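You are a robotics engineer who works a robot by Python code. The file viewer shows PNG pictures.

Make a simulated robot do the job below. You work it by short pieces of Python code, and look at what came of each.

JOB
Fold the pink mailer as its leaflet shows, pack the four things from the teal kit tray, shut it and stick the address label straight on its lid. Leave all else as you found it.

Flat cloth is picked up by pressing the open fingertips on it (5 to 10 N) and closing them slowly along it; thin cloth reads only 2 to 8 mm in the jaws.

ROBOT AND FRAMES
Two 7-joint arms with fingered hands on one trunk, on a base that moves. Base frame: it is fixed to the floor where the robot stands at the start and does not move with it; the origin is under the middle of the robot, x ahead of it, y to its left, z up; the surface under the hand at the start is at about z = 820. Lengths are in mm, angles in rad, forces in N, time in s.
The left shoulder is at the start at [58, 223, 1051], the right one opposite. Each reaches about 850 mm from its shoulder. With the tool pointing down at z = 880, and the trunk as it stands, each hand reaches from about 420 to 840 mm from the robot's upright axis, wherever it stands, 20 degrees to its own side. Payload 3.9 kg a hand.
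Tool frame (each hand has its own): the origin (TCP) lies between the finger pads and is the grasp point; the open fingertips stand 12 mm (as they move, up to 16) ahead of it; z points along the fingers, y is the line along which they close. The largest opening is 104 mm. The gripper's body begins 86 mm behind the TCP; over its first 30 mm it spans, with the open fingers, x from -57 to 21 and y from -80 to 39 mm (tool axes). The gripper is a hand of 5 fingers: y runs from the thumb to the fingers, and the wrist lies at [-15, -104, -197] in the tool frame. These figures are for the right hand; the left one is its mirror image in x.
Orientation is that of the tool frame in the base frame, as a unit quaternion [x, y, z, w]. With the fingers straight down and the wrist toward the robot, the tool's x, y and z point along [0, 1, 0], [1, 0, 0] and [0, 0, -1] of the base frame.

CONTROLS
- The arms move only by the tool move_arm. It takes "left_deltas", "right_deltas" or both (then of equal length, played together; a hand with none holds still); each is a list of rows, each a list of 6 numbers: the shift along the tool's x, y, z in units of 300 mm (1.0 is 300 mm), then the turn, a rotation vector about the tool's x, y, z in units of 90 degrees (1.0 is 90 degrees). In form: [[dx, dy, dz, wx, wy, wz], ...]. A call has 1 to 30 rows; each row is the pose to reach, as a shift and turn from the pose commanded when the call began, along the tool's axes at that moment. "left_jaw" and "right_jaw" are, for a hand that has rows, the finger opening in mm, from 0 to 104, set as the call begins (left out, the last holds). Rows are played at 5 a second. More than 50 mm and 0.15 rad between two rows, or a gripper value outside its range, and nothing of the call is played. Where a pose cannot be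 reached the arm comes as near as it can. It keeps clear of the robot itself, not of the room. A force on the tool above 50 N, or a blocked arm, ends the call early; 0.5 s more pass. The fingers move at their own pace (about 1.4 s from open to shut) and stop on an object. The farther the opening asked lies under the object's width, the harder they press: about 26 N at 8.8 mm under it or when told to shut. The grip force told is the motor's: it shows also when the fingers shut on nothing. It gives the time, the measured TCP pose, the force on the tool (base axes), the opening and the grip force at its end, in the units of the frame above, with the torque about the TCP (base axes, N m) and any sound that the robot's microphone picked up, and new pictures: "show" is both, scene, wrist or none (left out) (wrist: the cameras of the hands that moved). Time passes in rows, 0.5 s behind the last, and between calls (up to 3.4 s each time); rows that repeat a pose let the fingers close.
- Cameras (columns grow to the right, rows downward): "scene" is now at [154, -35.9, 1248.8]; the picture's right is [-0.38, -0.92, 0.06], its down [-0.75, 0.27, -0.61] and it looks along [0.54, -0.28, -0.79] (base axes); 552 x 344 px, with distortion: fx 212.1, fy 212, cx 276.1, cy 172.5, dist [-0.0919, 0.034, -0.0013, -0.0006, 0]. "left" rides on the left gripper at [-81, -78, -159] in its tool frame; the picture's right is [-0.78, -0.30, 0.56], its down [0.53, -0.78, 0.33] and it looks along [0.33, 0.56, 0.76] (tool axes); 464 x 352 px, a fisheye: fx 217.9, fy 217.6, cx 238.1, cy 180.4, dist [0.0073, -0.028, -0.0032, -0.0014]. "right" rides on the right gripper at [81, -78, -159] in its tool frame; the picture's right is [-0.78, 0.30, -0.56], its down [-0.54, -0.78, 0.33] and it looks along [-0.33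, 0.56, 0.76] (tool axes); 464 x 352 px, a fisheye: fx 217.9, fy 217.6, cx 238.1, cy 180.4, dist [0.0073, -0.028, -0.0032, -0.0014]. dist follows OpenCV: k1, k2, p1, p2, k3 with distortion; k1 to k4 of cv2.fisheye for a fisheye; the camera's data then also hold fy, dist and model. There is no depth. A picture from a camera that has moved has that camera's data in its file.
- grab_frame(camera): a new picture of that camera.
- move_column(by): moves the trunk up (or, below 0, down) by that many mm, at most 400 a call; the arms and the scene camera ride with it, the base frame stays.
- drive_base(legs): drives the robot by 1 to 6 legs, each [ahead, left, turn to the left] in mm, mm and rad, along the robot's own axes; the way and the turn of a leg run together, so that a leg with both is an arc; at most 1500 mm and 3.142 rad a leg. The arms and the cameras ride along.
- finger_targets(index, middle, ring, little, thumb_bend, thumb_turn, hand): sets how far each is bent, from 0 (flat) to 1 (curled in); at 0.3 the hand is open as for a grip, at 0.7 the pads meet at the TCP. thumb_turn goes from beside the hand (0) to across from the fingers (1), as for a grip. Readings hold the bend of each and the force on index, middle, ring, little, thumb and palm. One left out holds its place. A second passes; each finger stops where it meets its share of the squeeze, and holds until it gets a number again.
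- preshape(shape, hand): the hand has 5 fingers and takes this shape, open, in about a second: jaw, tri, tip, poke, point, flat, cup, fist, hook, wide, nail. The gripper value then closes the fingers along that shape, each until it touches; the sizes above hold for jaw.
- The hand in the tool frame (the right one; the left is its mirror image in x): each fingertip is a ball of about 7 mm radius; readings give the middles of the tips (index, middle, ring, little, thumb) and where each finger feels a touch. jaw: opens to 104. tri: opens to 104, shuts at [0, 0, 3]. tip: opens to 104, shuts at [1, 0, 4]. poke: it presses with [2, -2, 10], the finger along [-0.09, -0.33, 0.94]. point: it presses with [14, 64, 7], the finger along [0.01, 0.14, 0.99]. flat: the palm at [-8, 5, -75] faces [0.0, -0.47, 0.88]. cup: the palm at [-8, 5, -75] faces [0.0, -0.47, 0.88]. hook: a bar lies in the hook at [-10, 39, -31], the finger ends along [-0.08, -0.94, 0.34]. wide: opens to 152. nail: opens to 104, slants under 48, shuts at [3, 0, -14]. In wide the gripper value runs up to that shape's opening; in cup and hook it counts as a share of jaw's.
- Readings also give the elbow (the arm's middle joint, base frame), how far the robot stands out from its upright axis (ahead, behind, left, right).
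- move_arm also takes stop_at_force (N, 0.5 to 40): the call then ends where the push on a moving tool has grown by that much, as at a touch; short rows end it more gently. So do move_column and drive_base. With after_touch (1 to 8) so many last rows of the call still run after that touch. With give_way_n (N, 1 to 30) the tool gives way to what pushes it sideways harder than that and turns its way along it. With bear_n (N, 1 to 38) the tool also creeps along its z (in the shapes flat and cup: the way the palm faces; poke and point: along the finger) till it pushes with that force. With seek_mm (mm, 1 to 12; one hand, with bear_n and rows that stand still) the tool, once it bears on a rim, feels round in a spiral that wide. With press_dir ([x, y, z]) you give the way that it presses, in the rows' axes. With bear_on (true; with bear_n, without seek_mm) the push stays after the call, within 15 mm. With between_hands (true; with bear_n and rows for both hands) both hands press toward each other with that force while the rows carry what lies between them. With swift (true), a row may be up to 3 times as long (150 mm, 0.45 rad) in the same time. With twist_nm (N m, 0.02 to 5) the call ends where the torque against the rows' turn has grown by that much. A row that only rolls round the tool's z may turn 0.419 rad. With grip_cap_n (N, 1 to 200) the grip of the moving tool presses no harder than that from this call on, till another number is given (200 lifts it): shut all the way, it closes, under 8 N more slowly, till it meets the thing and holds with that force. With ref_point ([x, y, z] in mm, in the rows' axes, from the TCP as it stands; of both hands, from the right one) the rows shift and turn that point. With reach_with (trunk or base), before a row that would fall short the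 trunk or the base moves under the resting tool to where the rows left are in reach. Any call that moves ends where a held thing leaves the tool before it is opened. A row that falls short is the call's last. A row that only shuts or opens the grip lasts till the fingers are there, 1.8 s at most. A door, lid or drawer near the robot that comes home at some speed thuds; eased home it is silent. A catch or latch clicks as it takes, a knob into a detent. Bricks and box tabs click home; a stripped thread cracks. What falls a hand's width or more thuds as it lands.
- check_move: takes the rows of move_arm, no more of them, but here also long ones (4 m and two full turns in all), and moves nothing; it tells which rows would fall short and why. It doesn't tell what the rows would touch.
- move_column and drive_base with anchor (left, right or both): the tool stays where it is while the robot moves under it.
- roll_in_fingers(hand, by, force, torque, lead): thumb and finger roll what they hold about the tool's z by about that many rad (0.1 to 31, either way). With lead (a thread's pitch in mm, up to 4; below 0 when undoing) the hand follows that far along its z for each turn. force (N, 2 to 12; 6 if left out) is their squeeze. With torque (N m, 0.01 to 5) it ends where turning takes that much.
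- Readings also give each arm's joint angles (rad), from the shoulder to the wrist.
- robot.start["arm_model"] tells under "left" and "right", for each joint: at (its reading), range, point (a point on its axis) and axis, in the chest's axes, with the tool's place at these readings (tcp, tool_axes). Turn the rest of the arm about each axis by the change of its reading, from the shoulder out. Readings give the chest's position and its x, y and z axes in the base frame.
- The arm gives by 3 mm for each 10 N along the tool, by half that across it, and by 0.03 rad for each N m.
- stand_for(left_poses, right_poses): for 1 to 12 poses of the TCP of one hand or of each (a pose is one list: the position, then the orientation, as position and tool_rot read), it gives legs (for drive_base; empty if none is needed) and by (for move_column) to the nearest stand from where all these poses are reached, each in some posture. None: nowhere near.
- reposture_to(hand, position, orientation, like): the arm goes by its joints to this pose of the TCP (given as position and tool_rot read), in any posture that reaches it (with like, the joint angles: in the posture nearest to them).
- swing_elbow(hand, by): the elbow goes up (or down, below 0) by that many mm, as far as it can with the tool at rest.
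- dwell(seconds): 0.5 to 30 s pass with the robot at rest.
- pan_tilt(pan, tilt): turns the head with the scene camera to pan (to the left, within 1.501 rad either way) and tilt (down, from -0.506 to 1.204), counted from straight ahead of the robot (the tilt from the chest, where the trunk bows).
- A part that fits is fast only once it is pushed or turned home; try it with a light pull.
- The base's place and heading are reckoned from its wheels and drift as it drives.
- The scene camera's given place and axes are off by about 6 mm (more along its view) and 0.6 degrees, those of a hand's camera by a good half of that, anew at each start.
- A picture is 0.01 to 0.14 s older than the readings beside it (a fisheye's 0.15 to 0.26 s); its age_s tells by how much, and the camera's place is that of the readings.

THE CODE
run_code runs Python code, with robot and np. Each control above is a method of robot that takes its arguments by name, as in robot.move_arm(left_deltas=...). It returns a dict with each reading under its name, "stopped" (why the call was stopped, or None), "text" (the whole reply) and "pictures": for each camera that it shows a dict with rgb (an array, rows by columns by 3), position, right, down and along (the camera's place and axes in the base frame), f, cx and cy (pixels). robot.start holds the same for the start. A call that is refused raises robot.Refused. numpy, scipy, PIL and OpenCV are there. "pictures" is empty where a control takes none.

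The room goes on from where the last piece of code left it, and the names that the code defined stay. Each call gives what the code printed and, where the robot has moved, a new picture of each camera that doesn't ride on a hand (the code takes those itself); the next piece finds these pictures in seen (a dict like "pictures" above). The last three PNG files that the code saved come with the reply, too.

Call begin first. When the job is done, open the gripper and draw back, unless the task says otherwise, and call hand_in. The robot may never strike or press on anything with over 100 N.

Request:
begin()

```text
The code runs in /workdir/runs/start0.
clock: 0.0
left_position: [600.4, 22.8, 1091.7]
left_tool_rot: [0.707, 0.707, 0.0, -0.001]
left_force: [0.6, -0.4, -0.1]
left_ft_torque: [0.01, -0.01, 0.0]
left_width: 103.5
left_grip_force: 0.1
left_shape: jaw
left_bend: [0.3, 0.3, 0.3, 0.3, 0.3, 0.97]
left_finger forces: [0.0, 0.0, 0.0, 0.0, 0.0, 0.0]
left_fingertips: [[-5.9, 57.4, 3.5], [10.9, 59.3, 4.1], [28.1, 60.4, 0.6], [42.9, 56.9, -18.1], [0.3, -59.7, 1.7]]
left_joint angles: [1.808, 0.084, -0.817, 1.276, 0.759, -1.939, 0.803]
left_elbow: [382.3, 238.4, 1089.0]
right_position: [422.1, -369.9, 1047.6]
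right_tool_rot: [0.708, 0.706, 0.0, 0.0]
right_force: [-0.1, 0.9, -0.5]
right_ft_torque: [-0.02, -0.07, -0.01]
right_width: 103.7
right_grip_force: 0.2
right_shape: jaw
right_bend: [0.3, 0.3, 0.3, 0.3, 0.3, 0.97]
right_finger forces: [0.1, 0.0, 0.0, 0.0, 0.0, 0.0]
right_fingertips: [[6.0, 58.2, 3.3], [-11.3, 58.8, 4.1], [-28.2, 58.9, -0.1], [-41.8, 57.5, -19.5], [-0.5, -58.9, 2.3]]
right_joint angles: [0.361, 1.997, 0.215, 2.053, 1.803, -1.164, 0.578]
right_elbow: [48.4, -520.5, 1191.8]
trunk travel left (down, up): [-175.0, 216.0]
robot x, y, heading: [-2.4, 0.8, 0.002]
stands out: [676.0, 424.0, 311.0, 600.0]
chest position: [20.8, -2.3, 1056.8]
chest axes: [[0.9858, 0.0003, -0.1681], [0.0, 1.0, 0.0018], [0.1681, -0.0018, 0.9858]]
head pan, tilt: [-0.4, 0.761]
at 0 s; pictures: scene
```

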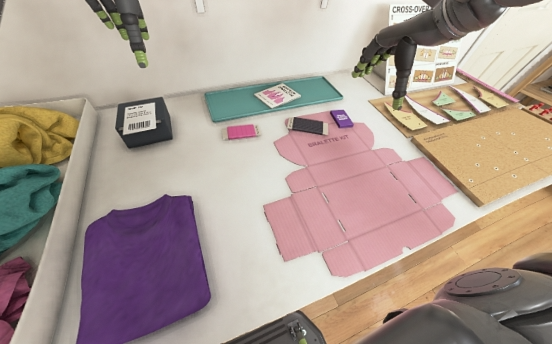

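```python
import numpy as np, cv2, json
from PIL import Image
print(robot.start.keys())
for k,v in robot.start.items():
    if k not in('pictures','text'): print(k, v)
for c in ['scene','left','right']:
    r=robot.grab_frame(camera=c)
    print(r['text'])
    p=r['pictures'][c]
    print({k:v for k,v in p.items() if k!='rgb'})
    Image.fromarray(p['rgb']).resize((p['rgb'].shape[1]*3,p['rgb'].shape[0]*3),Image.LANCZOS).save(c+'.png')
```

```text
dict_keys(['stopped', 'text', 'clock', 'left_position', 'left_tool_rot', 'left_force', 'left_ft_torque', 'left_width', 'left_grip_force', 'left_shape', 'left_bend', 'left_finger forces', 'left_fingertips', 'left_joint angles', 'left_elbow', 'right_position', 'right_tool_rot', 'right_force', 'right_ft_torque', 'right_width', 'right_grip_force', 'right_shape', 'right_bend', 'right_finger forces', 'right_fingertips', 'right_joint angles', 'right_elbow', 'trunk travel left (down, up)', 'robot x, y, heading', 'stands out', 'chest position', 'chest axes', 'head pan, tilt', 'pictures', 'arm_model'])
stopped None
clock 0.0
left_position [600.4, 22.8, 1091.7]
left_tool_rot [0.707, 0.707, 0.0, -0.001]
left_force [0.6, -0.4, -0.1]
left_ft_torque [0.01, -0.01, 0.0]
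left_width 103.5
left_grip_force 0.1
left_shape jaw
left_bend [0.3, 0.3, 0.3, 0.3, 0.3, 0.97]
left_finger forces [0.0, 0.0, 0.0, 0.0, 0.0, 0.0]
left_fingertips [[-5.9, 57.4, 3.5], [10.9, 59.3, 4.1], [28.1, 60.4, 0.6], [42.9, 56.9, -18.1], [0.3, -59.7, 1.7]]
left_joint angles [1.808, 0.084, -0.817, 1.276, 0.759, -1.939, 0.803]
left_elbow [382.3, 238.4, 1089.0]
right_position [422.1, -369.9, 1047.6]
right_tool_rot [0.708, 0.706, 0.0, 0.0]
right_force [-0.1, 0.9, -0.5]
right_ft_torque [-0.02, -0.07, -0.01]
right_width 103.7
right_grip_force 0.2
right_shape jaw
right_bend [0.3, 0.3, 0.3, 0.3, 0.3, 0.97]
right_finger forces [0.1, 0.0, 0.0, 0.0, 0.0, 0.0]
right_fingertips [[6.0, 58.2, 3.3], [-11.3, 58.8, 4.1], [-28.2, 58.9, -0.1], [-41.8, 57.5, -19.5], [-0.5, -58.9, 2.3]]
right_joint angles [0.361, 1.997, 0.215, 2.053, 1.803, -1.164, 0.578]
right_elbow [48.4, -520.5, 1191.8]
trunk travel left (down, up) [-175.0, 216.0]
robot x, y, heading [-2.4, 0.8, 0.002]
stands out [676.0, 424.0, 311.0, 600.0]
chest position [20.8, -2.3, 1056.8]
chest axes [[0.9858, 0.0003, -0.1681], [0.0, 1.0, 0.0018], [0.1681, -0.0018, 0.9858]]
head pan, tilt [-0.4, 0.761]
arm_model {'left': {'at': [1.80781, 0.08465, -0.81629, 1.27653, 0.75992, -1.93854, 0.80233], 'range': [[-1.15192, 2.96706], [-0.40143, 2.56563], [-2.56563, 2.56563], [0.03491, 2.51327], [-2.86234, 2.86234], [-2.00713, 2.00713], [-3.00197, 3.00197]], 'point': [[38.3, 155.5, 0.1], [38.3, 225.0, 0.0], [133.5, 233.3, 23.2], [353.5, 238.2, 90.8], [390.3, 179.3, 161.0], [427.9, 41.7, 309.1], [467.9, 41.6, 271.4]], 'axis': [[-0.0003, -1.0, 0.0018], [-0.2364, 0.0018, 0.9717], [-0.9682, -0.0846, -0.2354], [0.2283, -0.6837, -0.6931], [-0.183, 0.6691, -0.7203], [-0.4933, -0.6962, -0.5214], [-0.7278, 0.0021, 0.6858]], 'slides': [False, False, False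, False, False, False, False], 'tcp': [564.1, 26.2, 132.3], 'tool_axes': [[0.0003, 1.0, -0.0027], [0.9857, 0.0002, 0.1685], [0.1685, -0.0027, -0.9857]]}, 'right': {'at': [0.36163, 1.99701, 0.2145, 2.05321, 1.80258, -1.16413, 0.57735], 'range': [[-1.15192, 2.96706], [-0.40143, 2.56563], [-2.56563, 2.56563], [0.03491, 2.51327], [-2.86234, 2.86234], [-2.00713, 2.00713], [-3.00197, 3.00197]], 'point': [[38.2, -151.6, 0.7], [38.2, -221.1, 0.8], [23.7, -310.6, 39.0], [6.9, -517.4, 138.5], [91.1, -484.3, 178.1], [259.0, -381.3, 237.3], [299.0, -381.5, 199.6]], 'axis': [[-0.0003, -1.0, 0.0018], [-0.9348, -0.0004, -0.3553], [-0.1471, -0.9098, 0.388], [-0.515, 0.4054, 0.7553], [0.8164, 0.5006, 0.2879], [0.3727, -0.8376, 0.3995], [0.7281, -0.003, -0.6855]], 'slides': [False, False, False, False, False, False, False], 'tcp': [395.3, -367.0, 60.5], 'tool_axes': [[0.0018, 1.0, -0.0025], [0.9856, -0.0013, 0.1689], [0.1689, -0.0027, -0.9856]]}}
taken
{'position': array([ 154. ,  -35.9, 1248.8]), 'right': array([-0.3829, -0.9216,  0.0636]), 'down': array([-0.7484,  0.2691, -0.6062]), 'along': array([ 0.5416, -0.2797, -0.7927]), 'f': 212.1, 'cx': 276.1, 'cy': 172.5, 'fy': 212.0, 'dist': array([-0.0919,  0.034 , -0.0013, -0.0006,  0.    ]), 'model': 'radial', 'age_s': 0.023}
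taken
{'position': array([ 521. ,  -59.4, 1250.2]), 'right': array([-0.297 , -0.7754, -0.5573]), 'down': array([-0.7766,  0.5357, -0.3316]), 'along': array([ 0.5556,  0.3343, -0.7613]), 'f': 217.9, 'cx': 238.1, 'cy': 180.4, 'fy': 217.6, 'dist': array([ 0.0073, -0.028 , -0.0032, -0.0014]), 'model': 'fisheye', 'age_s': 0.178}
taken
{'position': array([ 343.7, -288.5, 1206.7]), 'right': array([ 0.2975, -0.7771,  0.5546]), 'down': array([-0.7775, -0.5343, -0.3316]), 'along': array([ 0.5541, -0.3325, -0.7633]), 'f': 217.9, 'cx': 238.1, 'cy': 180.4, 'fy': 217.6, 'dist': array([ 0.0073, -0.028 , -0.0032, -0.0014]), 'model': 'fisheye', 'age_s': 0.243}
at 0 s; pictures: scene.png, left.png, right.png
```

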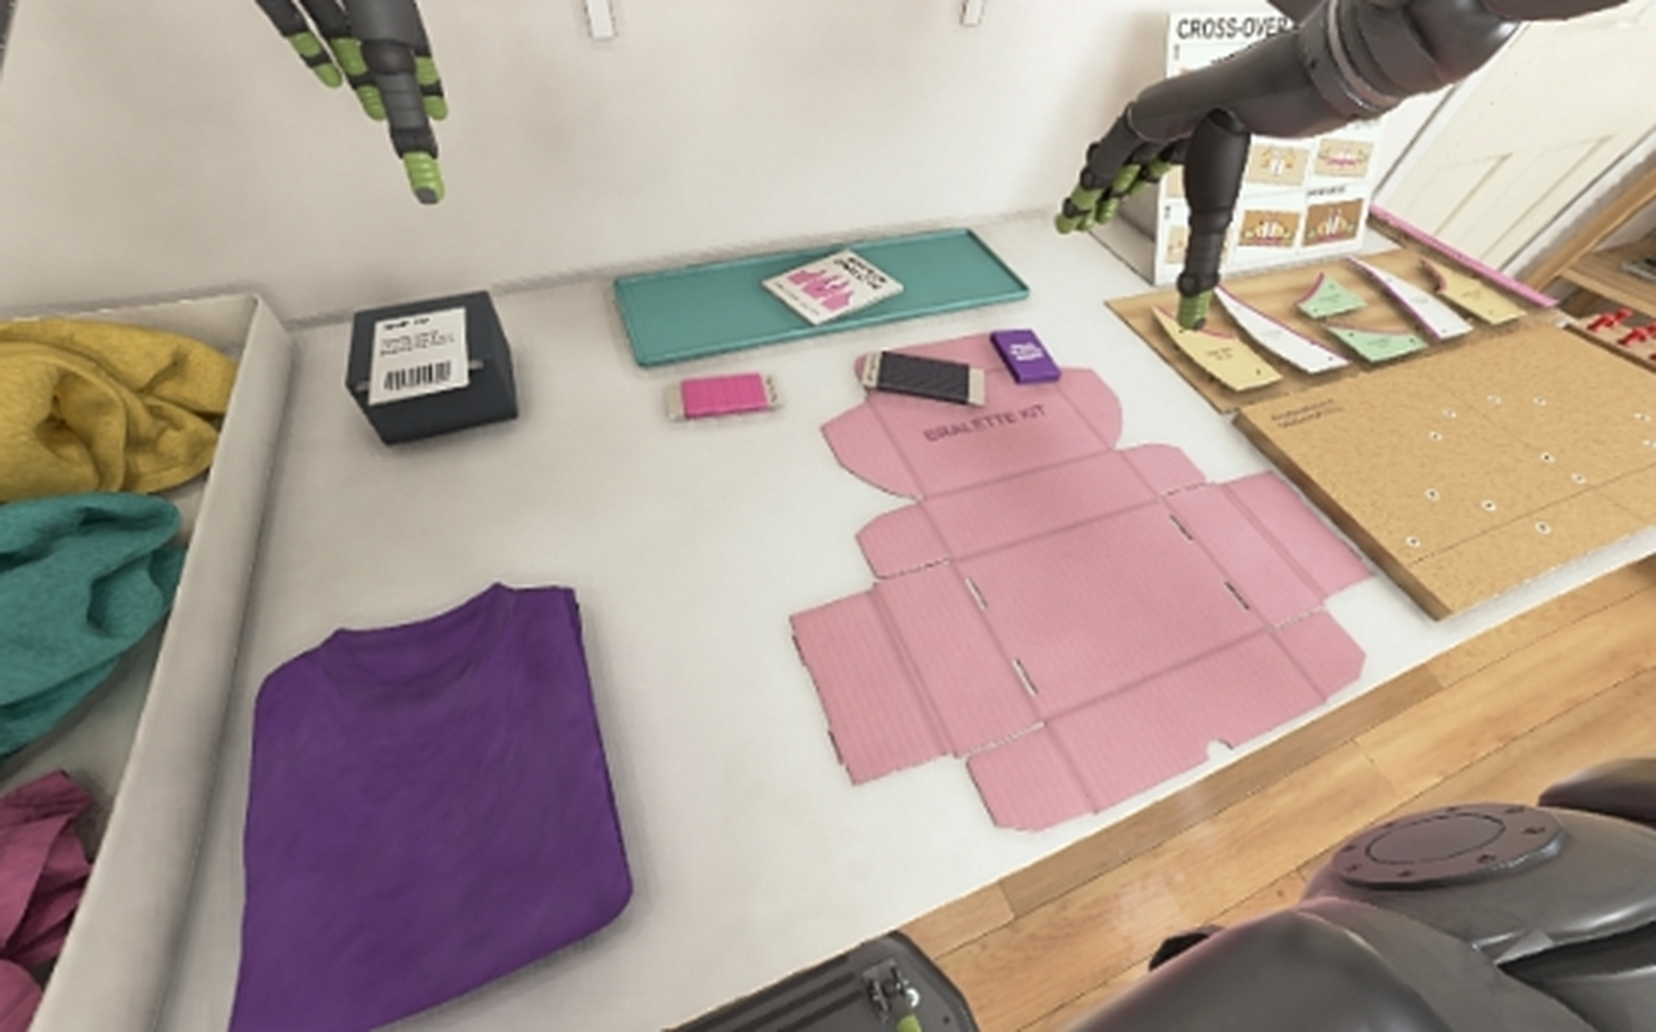

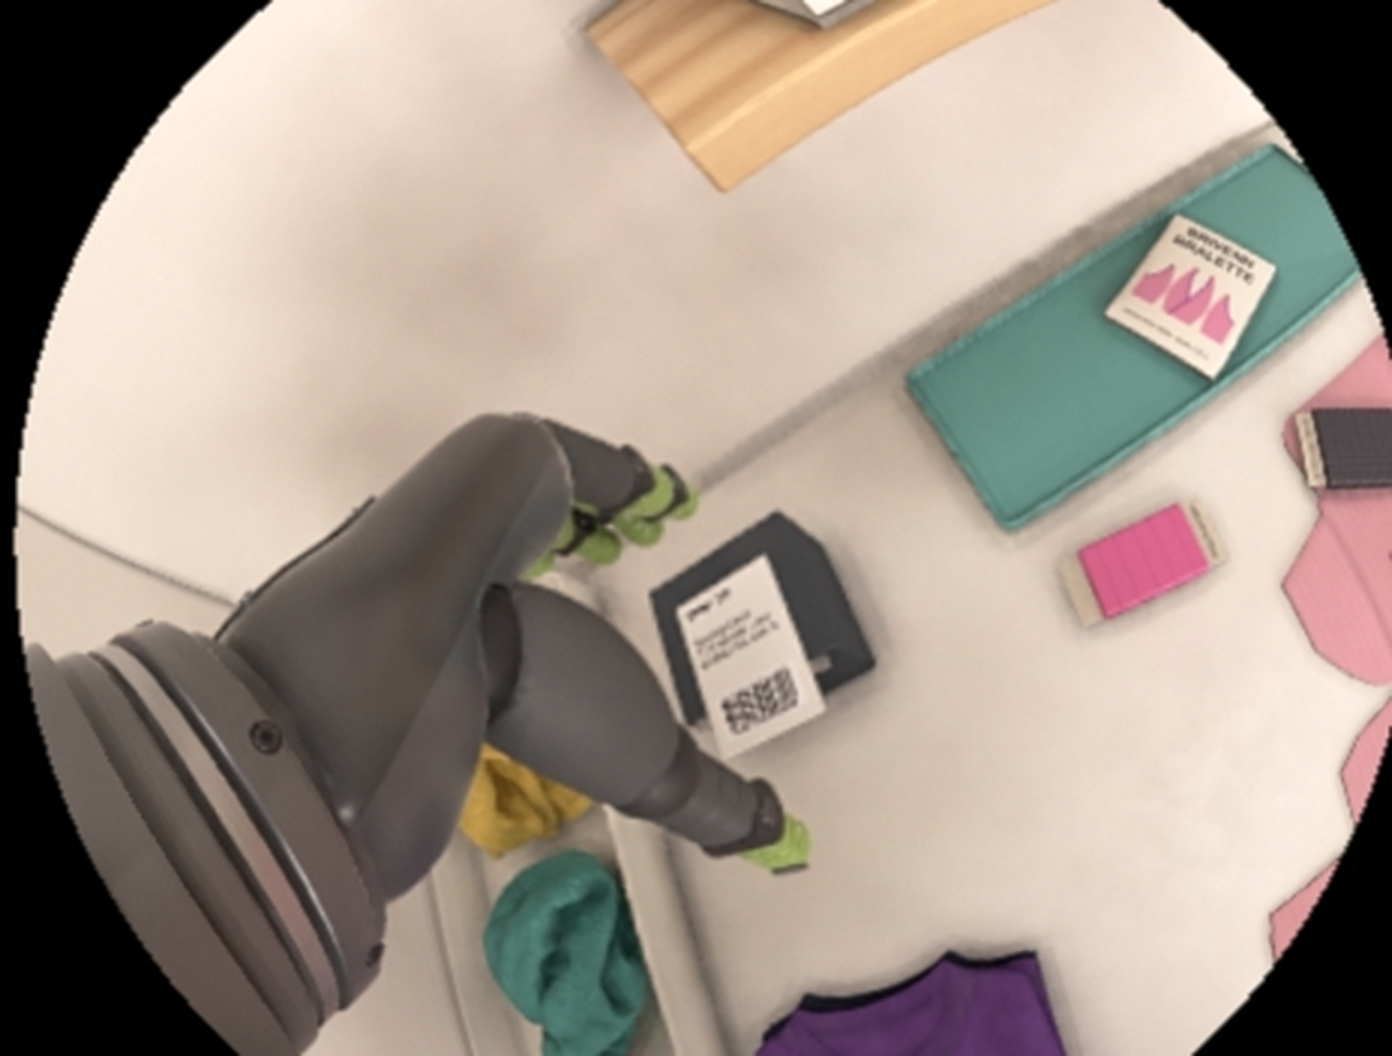

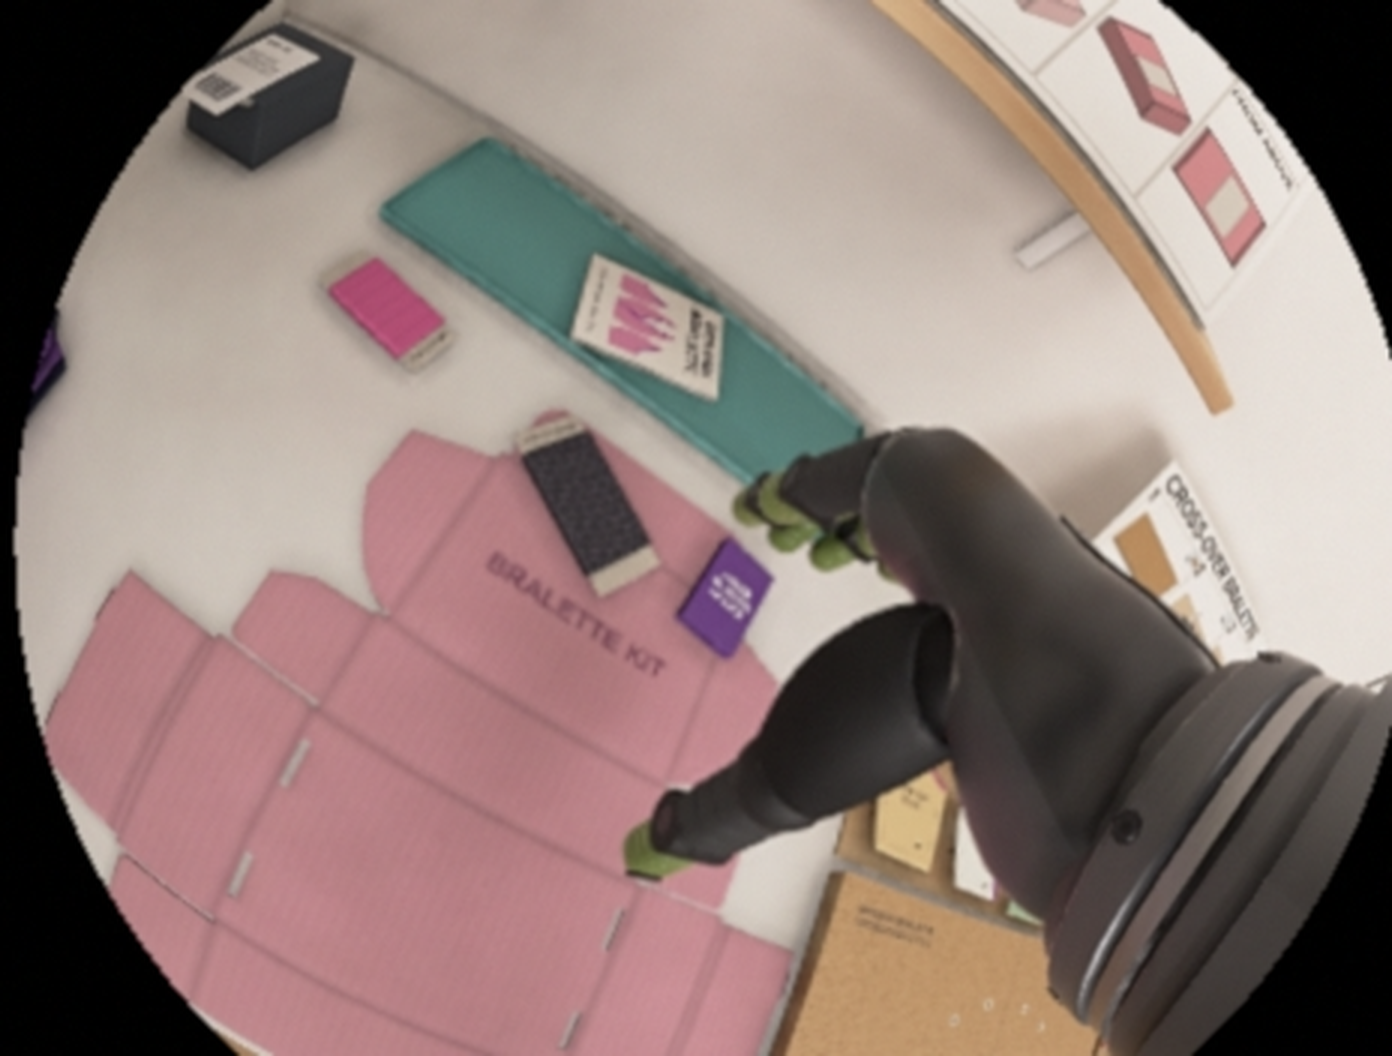

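```python
import time
def sv(p,name,s=3,crop=None):
    im=Image.fromarray(p['rgb'])
    if crop: im=im.crop(crop)
    im.resize((int(im.width*s),int(im.height*s)),Image.LANCZOS).save(name+'.png')
r=robot.pan_tilt(pan=-0.4,tilt=0.0)
print(r['text'])
sv(r['pictures']['scene'],'a')
```

```text
clock: 1.5
left_position: [600.3, 22.4, 1091.6]
left_tool_rot: [0.707, 0.707, 0.0, -0.001]
left_force: [0.0, -0.1, -0.3]
left_ft_torque: [0.03, -0.01, -0.02]
left_width: 103.5
left_grip_force: 0.1
left_shape: jaw
left_bend: [0.3, 0.3, 0.3, 0.3, 0.3, 0.97]
left_finger forces: [0.0, 0.1, 0.1, 0.1, 0.0, 0.0]
left_fingertips: [[-5.9, 57.4, 3.5], [10.9, 59.3, 4.1], [28.1, 60.4, 0.6], [42.9, 56.9, -18.1], [0.3, -59.7, 1.7]]
left_joint angles: [1.808, 0.084, -0.817, 1.274, 0.759, -1.939, 0.803]
left_elbow: [382.3, 238.4, 1089.0]
right_position: [421.9, -370.0, 1047.7]
right_tool_rot: [0.708, 0.706, 0.0, -0.001]
right_force: [-0.2, 0.6, 0.1]
right_ft_torque: [-0.01, -0.03, -0.01]
right_width: 103.7
right_grip_force: 0.1
right_shape: jaw
right_bend: [0.3, 0.3, 0.3, 0.3, 0.3, 0.97]
right_finger forces: [0.0, 0.0, 0.0, 0.1, 0.0, 0.0]
right_fingertips: [[6.0, 58.2, 3.3], [-11.3, 58.8, 4.1], [-28.2, 58.9, -0.1], [-41.8, 57.5, -19.5], [-0.5, -58.9, 2.3]]
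right_joint angles: [0.363, 1.997, 0.215, 2.053, 1.805, -1.166, 0.576]
right_elbow: [48.4, -520.5, 1191.8]
trunk travel left (down, up): [-175.0, 216.0]
robot x, y, heading: [-2.4, 0.8, 0.002]
stands out: [676.0, 424.0, 310.0, 600.0]
chest position: [20.8, -2.3, 1056.8]
chest axes: [[0.9858, 0.0003, -0.1681], [0.0, 1.0, 0.0018], [0.1681, -0.0018, 0.9858]]
head pan, tilt: [-0.4, 0.0]
at 2 s; pictures: scene, a.png
```

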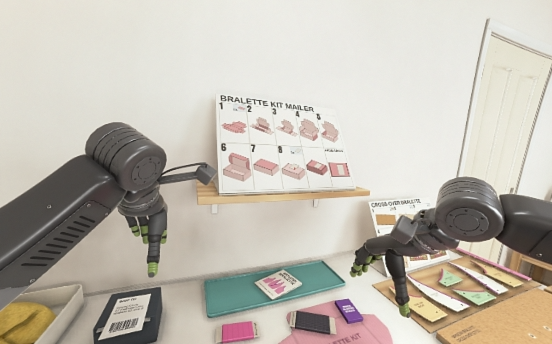

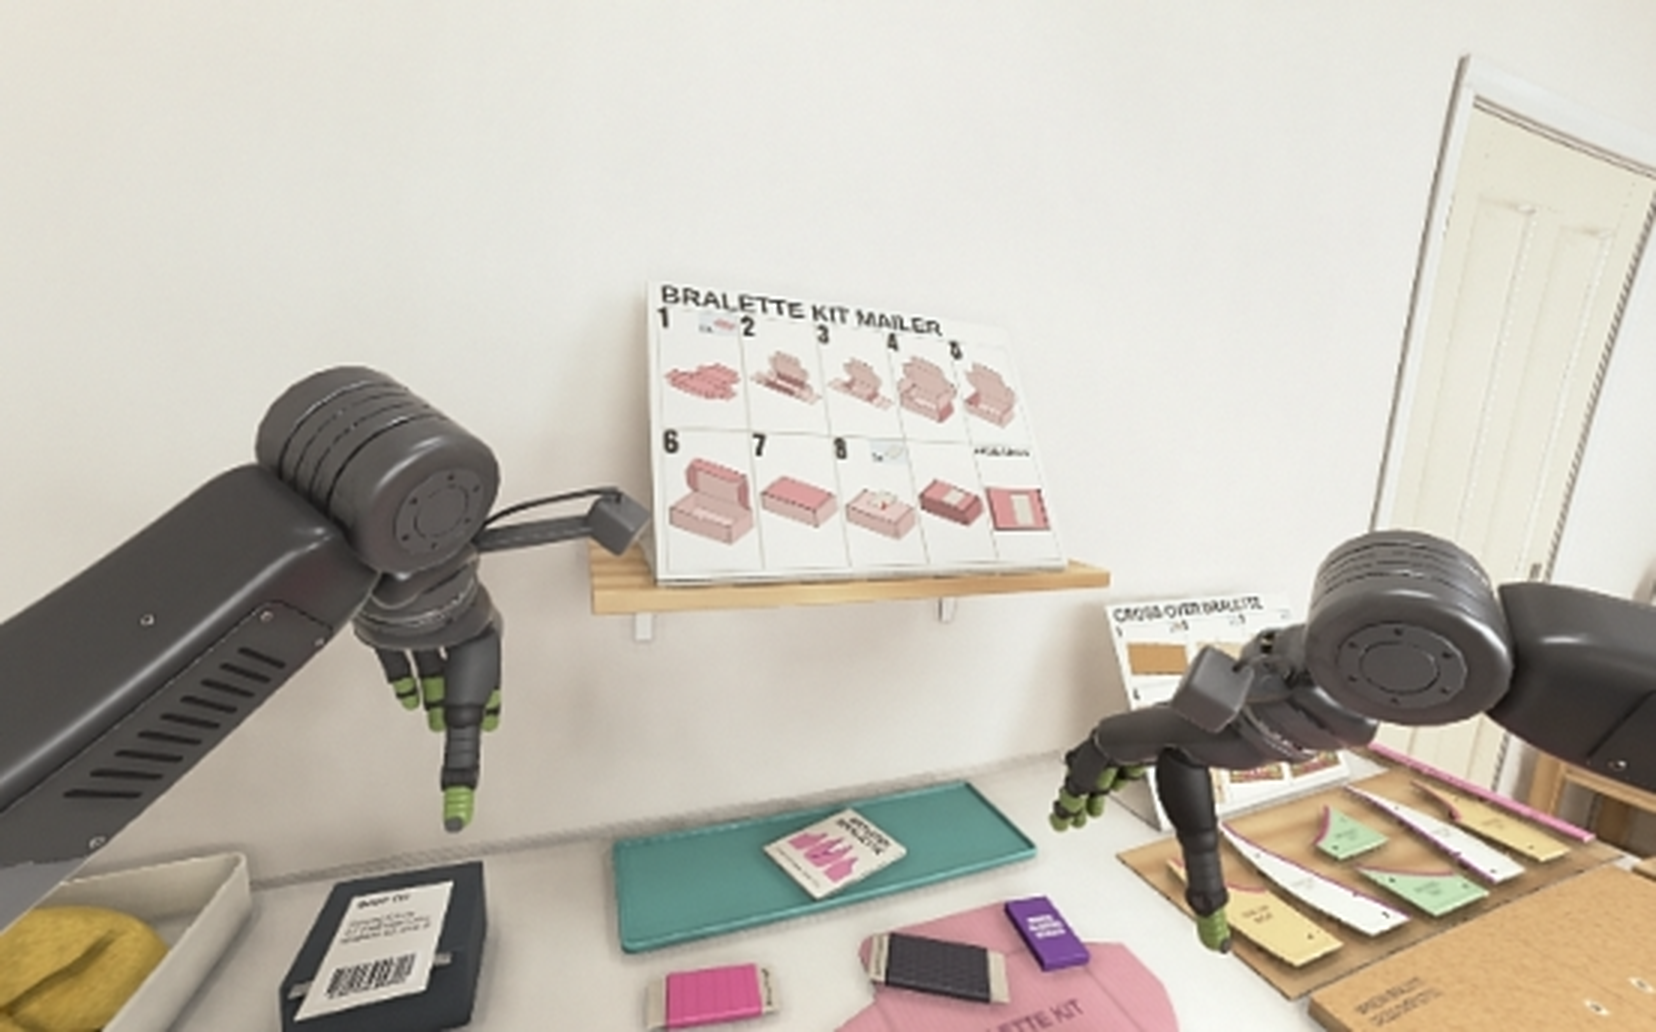

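```python
lib=r'''
import numpy as np, cv2, time
from PIL import Image, ImageDraw
from scipy.spatial.transform import Rotation as Rot, Slerp
np.set_printoptions(precision=3,suppress=True,linewidth=150)
def sv(p,name,s=3,crop=None):
    im=Image.fromarray(p['rgb'] if isinstance(p,dict) else p)
    if crop: im=im.crop(crop)
    im.resize((int(im.width*s),int(im.height*s)),Image.BICUBIC).save(name+'.png')
def Kof(p): return np.array([[p['f'],0,p['cx']],[0,p.get('fy',p['f']),p['cy']],[0,0,1.]])
def Rof(p): return np.array([p['right'],p['down'],p['along']],float)
def proj(p,X):
    X=np.atleast_2d(np.asarray(X,float)); c=(X-p['position'])@Rof(p).T
    d=p['dist']
    if p['model']=='fisheye':
        r=np.hypot(c[:,0],c[:,1])+1e-12; th=np.arctan2(r,c[:,2])
        td=th*(1+d[0]*th**2+d[1]*th**4+d[2]*th**6+d[3]*th**8)
        x=c[:,0]/r*td; y=c[:,1]/r*td
    else:
        z=np.maximum(c[:,2],1e-3)
        a=c[:,0]/z; b=c[:,1]/z; r2=a*a+b*b
        k=1+d[0]*r2+d[1]*r2**2+d[4]*r2**3
        x=a*k+2*d[2]*a*b+d[3]*(r2+2*a*a); y=b*k+d[2]*(r2+2*b*b)+2*d[3]*a*b
    return np.stack([x*p['f']+p['cx'],y*p['fy']+p['cy']],1)
def ray(p,uv):
    uv=np.atleast_2d(np.asarray(uv,float)); d=p['dist']
    x=(uv[:,0]-p['cx'])/p['f']; y=(uv[:,1]-p['cy'])/p['fy']
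    if p['model']=='fisheye':
        td=np.hypot(x,y)+1e-12; th=td.copy()
        for i in range(30): th=td/(1+d[0]*th**2+d[1]*th**4+d[2]*th**6+d[3]*th**8)
        c=np.stack([np.sin(th)*x/td,np.sin(th)*y/td,np.cos(th)],1)
    else:
        a=x.copy();b=y.copy()
        for i in range(40):
            r2=a*a+b*b;k=1+d[0]*r2+d[1]*r2**2+d[4]*r2**3
            a,b=(x-(2*d[2]*a*b+d[3]*(r2+2*a*a)))/k,(y-(d[2]*(r2+2*b*b)+2*d[3]*a*b))/k
        c=np.stack([a,b,np.ones_like(a)],1); c/=np.linalg.norm(c,axis=1)[:,None]
    return c@Rof(p)
def onz(p,uv,z=820):
    d=ray(p,uv); t=(z-p['position'][2])/d[:,2]
    return p['position']+d*t[:,None]
def onplane(p,uv,o,n):
    d=ray(p,uv); n=np.asarray(n,float); t=((np.asarray(o)-p['position'])@n)/(d@n)
    return p['position']+d*t[:,None]
def tri(obs):
    A=np.zeros((3,3));b=np.zeros(3)
    for p,uv in obs:
        d=ray(p,uv)[0];M=np.eye(3)-np.outer(d,d);A+=M;b+=M@p['position']
    X=np.linalg.solve(A,b)
    return X,[float(np.round(np.linalg.norm(proj(p,X)[0]-uv),2)) for p,uv in obs]
def up(uv,s=3,o=(0,0)):
    return (np.asarray(uv,float)+0.5)/s-0.5+np.asarray(o)
def ortho(p,xr,yr,z=820,s=2,grid=50,name=None):
    # top view: up = +x, left = +y
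    xs=np.arange(xr[1],xr[0],-1/s); ys=np.arange(yr[1],yr[0],-1/s)
    Y,X=np.meshgrid(ys,xs); P=np.stack([X.ravel(),Y.ravel(),np.full(X.size,z)],1)
    uv=proj(p,P).astype(np.float32)
    im=cv2.remap(p['rgb'],uv[:,0].reshape(X.shape),uv[:,1].reshape(X.shape),cv2.INTER_CUBIC)
    if grid:
        for x in range(int(np.ceil(xr[0]/grid))*grid,int(xr[1])+1,grid):
            v=int(round((xr[1]-x)*s)); cv2.putText(im,str(x),(2,v+4),0,0.45,(0,0,255),1)
            for y in range(int(np.ceil(yr[0]/grid))*grid,int(yr[1])+1,grid):
                u=int(round((yr[1]-y)*s)); cv2.drawMarker(im,(u,v),(0,0,255),cv2.MARKER_CROSS,7,1)
        for y in range(int(np.ceil(yr[0]/grid))*grid,int(yr[1])+1,grid):
            u=int(round((yr[1]-y)*s)); cv2.putText(im,str(y),(u-15,14),0,0.45,(0,0,255),1)
    if name: Image.fromarray(im).save(name+'.png')
    return im
def view(p,target,fov=40,n=900,name=None,upv=(0,0,1),w=None):
    # virtual pinhole view of p toward target
    a=np.asarray(target,float)-p['position'];a/=np.linalg.norm(a)
    r=np.cross(a,upv);r/=np.linalg.norm(r);d=np.cross(a,r)
    w=w or n; f=w/2/np.tan(np.radians(fov)/2)
    U,V=np.meshgrid(np.arange(w)-w/2,np.arange(n)-n/2)
    P=p['position']+(a*f+U.ravel()[:,None]*r+V.ravel()[:,None]*d)
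    uv=proj(p,P).astype(np.float32)
    im=cv2.remap(p['rgb'],uv[:,0].reshape(U.shape),uv[:,1].reshape(U.shape),cv2.INTER_CUBIC)
    q=dict(position=p['position'],right=r,down=d,along=a,f=f,fy=f,cx=w/2,cy=n/2,dist=np.zeros(5),model='radial',rgb=im)
    if name: Image.fromarray(im).save(name+'.png')
    return q
def grab(c,n=1):
    ps=[robot.grab_frame(camera=c)['pictures'][c] for i in range(n)]
    p=dict(ps[-1])
    if n>1: p['rgb']=np.mean([q['rgb'].astype(float) for q in ps],0).round().astype(np.uint8)
    return p
'''
open('lib.py','w').write(lib); exec(lib)
S0=robot.start['pictures']['scene']; S1=seen['scene']
L0=grab('left',3);R0=grab('right',3)
ortho(S0,(150,800),(-650,350),s=1.5,name='a')
ortho(R0,(150,800),(-650,350),s=1.5,name='b')
# shelf corners
print(tri([(S1,up((594,600))),(L0,up((720,185)))]))
print(tri([(S1,up((1108,583))),(R0,up((1213,413)))]))
print(tri([(S1,up((1062,567))),(R0,up((1204,325)))]))
```

```text
(array([ 659.297,  -59.678, 1174.113]), [0.03, 0.14])
(array([ 657.196, -576.14 , 1165.597]), [0.21, 0.33])
(array([ 666.322, -519.899, 1185.346]), [1.34, 2.29])
at 2 s; pictures: a.png, b.png
```

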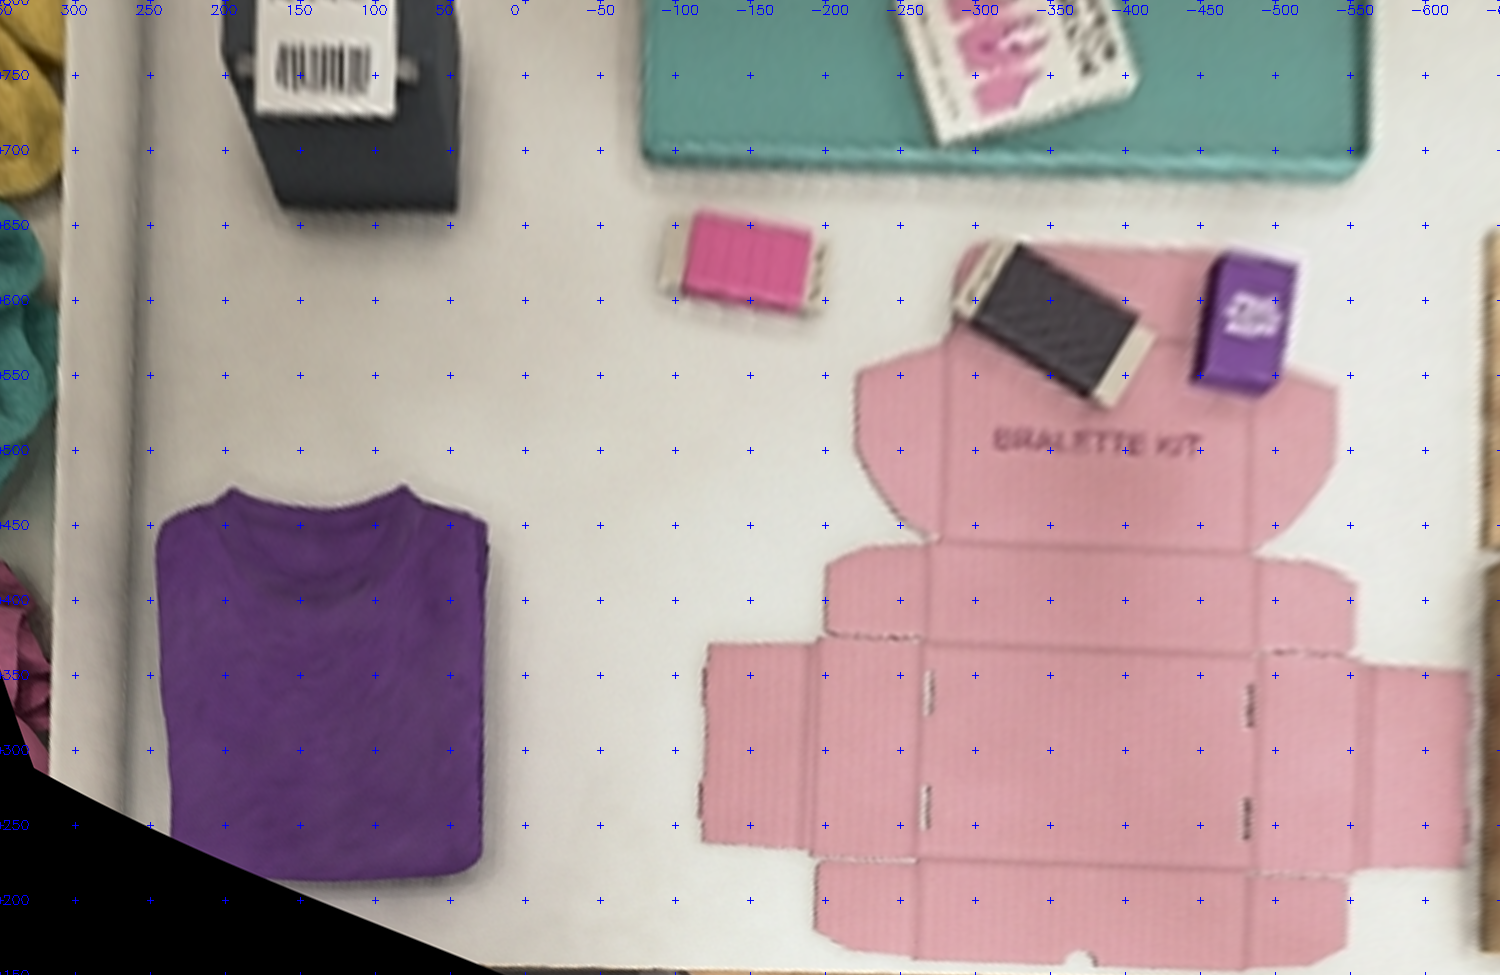

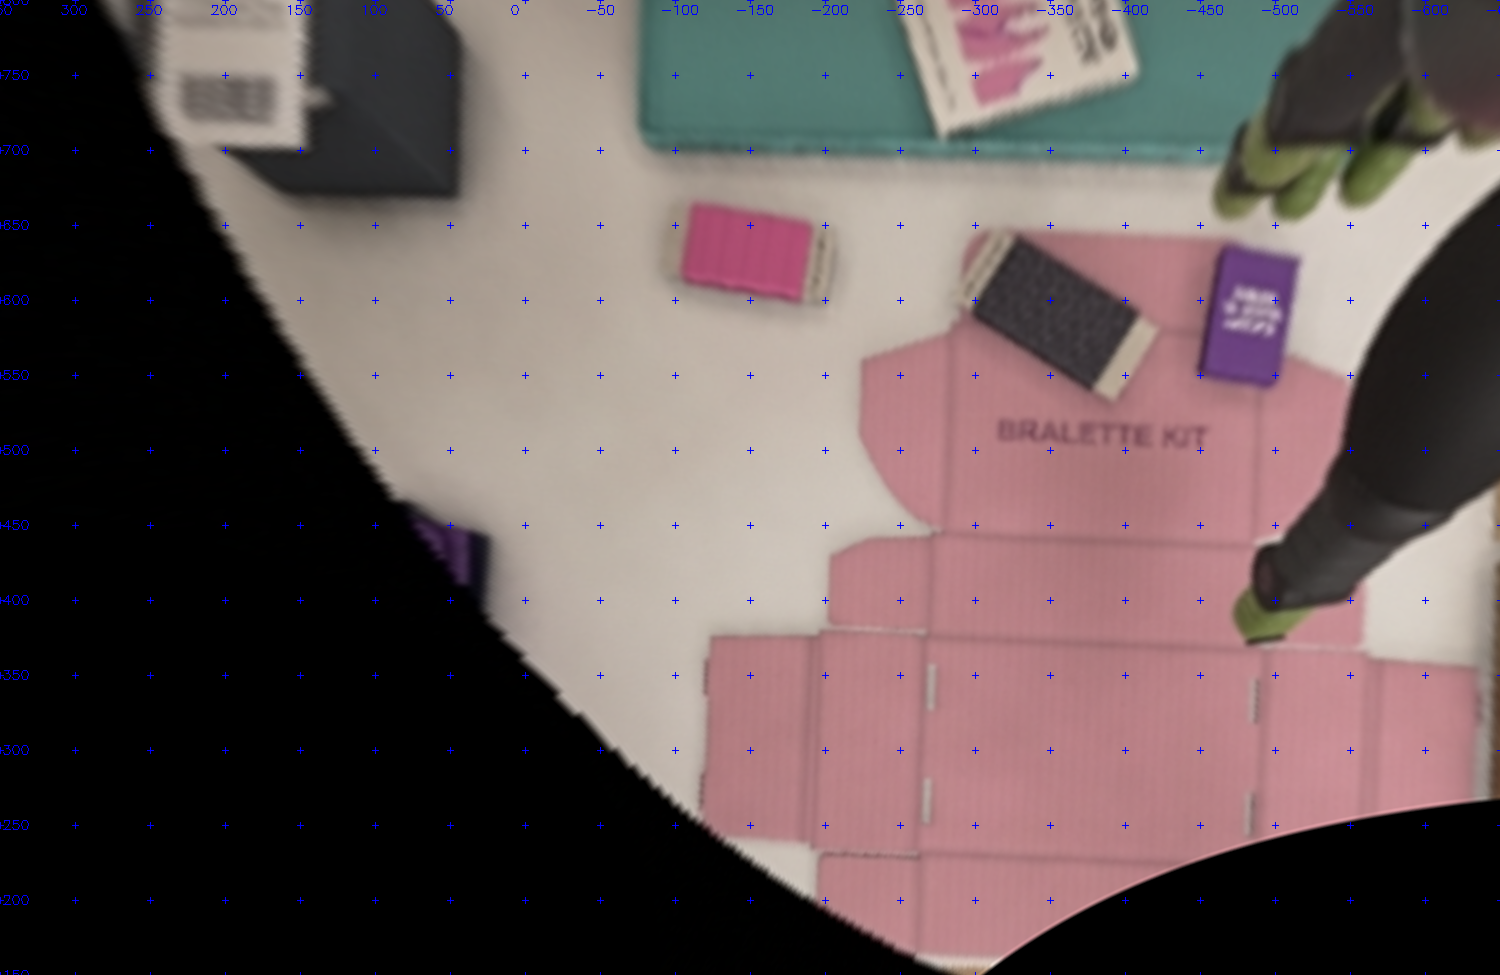

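```python
r=robot.pan_tilt(pan=-1.5,tilt=0.7); A=r['pictures']['scene']; sv(A,'a',2)
r=robot.pan_tilt(pan=1.5,tilt=0.7); B=r['pictures']['scene']; sv(B,'b',2)
r=robot.pan_tilt(pan=0,tilt=1.2); C=r['pictures']['scene']; sv(C,'c',2)
```

```text
at 8 s; pictures: scene, a.png, b.png, c.png
```

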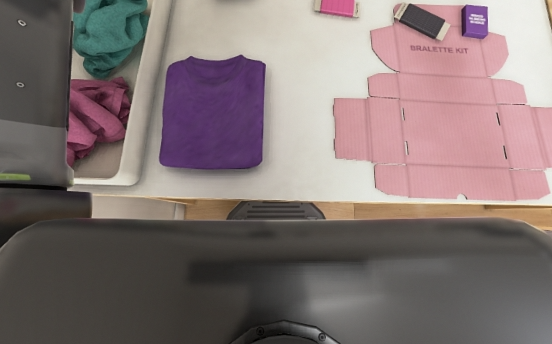

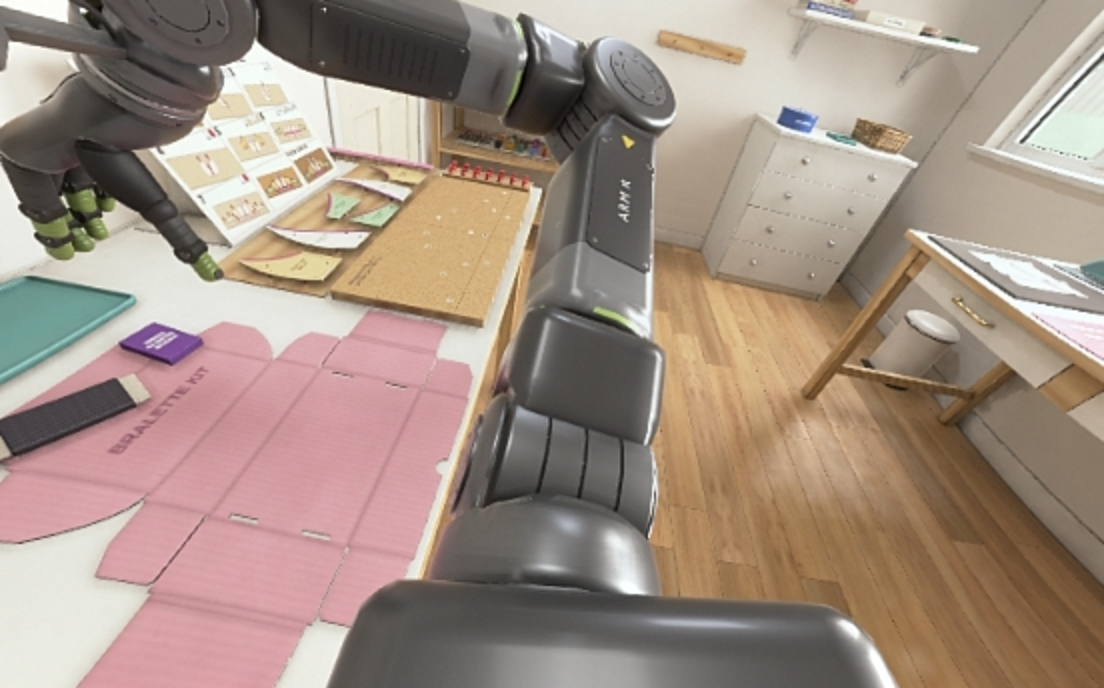

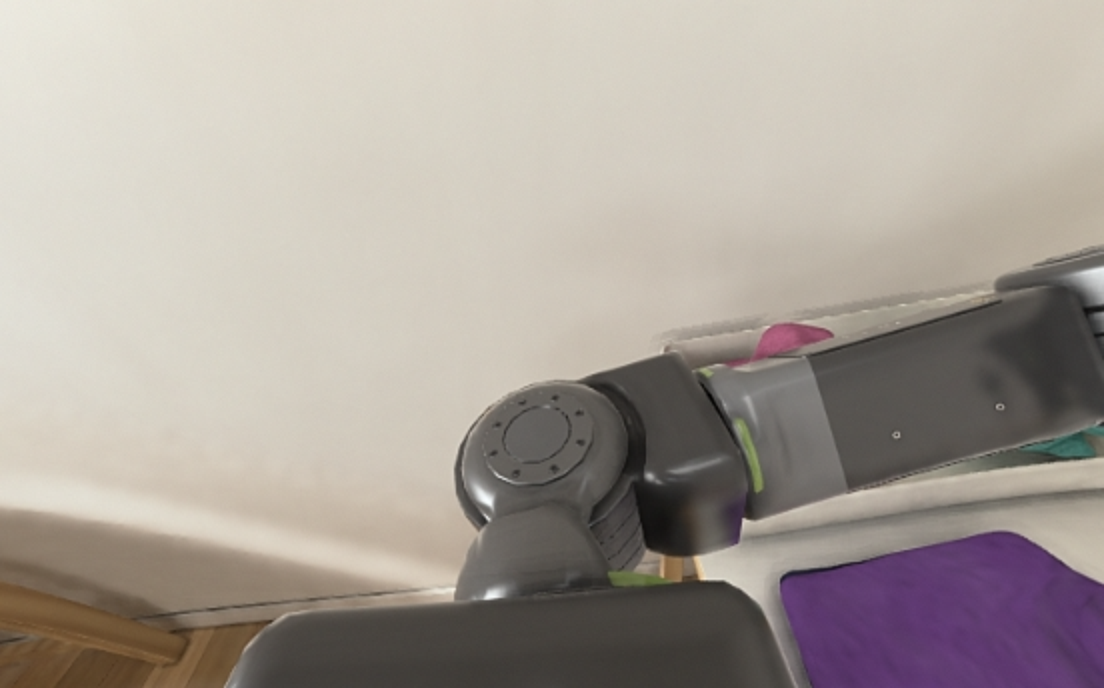

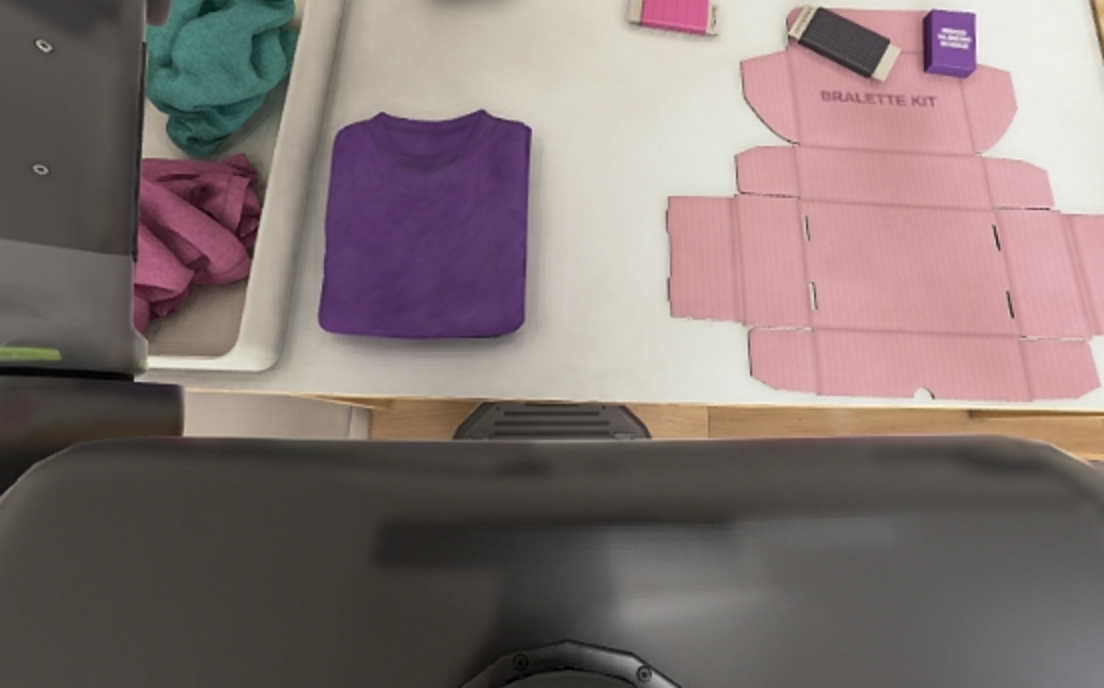

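```python
print(onz(A,up([(808,395),(945,420),(1100,570),(820,300),(715,278)],2),0))
print(onz(A,up([(912,232),(1100,385)],2),760))
print(onz(B,up([(180,650),(250,612),(440,590),(0,640)],2),0))
print(onz(C,up([(200,385),(700,402),(1100,410)],2),820))
print(onz(A,up([(420,580),(500,330),(540,190)],2),820))
```

```text
[[-1292.134 -1558.051     0.   ]
 [-2065.489 -1550.133     0.   ]
 [-2162.269  -858.612     0.   ]
 [-1801.426 -2555.958     0.   ]
 [-1035.613 -2558.358     0.   ]]
[[-1491.217 -1890.255   760.   ]
 [-1372.458  -914.753   760.   ]]
[[-1243.809   492.079     0.   ]
 [-1060.897   572.714     0.   ]
 [ -438.865   574.615     0.   ]
 [-1907.797   615.348     0.   ]]
[[ 167.488  350.235  820.   ]
 [ 154.29  -141.093  820.   ]
 [ 144.202 -539.856  820.   ]]
[[  148.254  -238.088   820.   ]
 [  136.269  -634.667   820.   ]
 [  133.727 -1284.559   820.   ]]
at 8 s; pictures: none, as the robot has not moved
```

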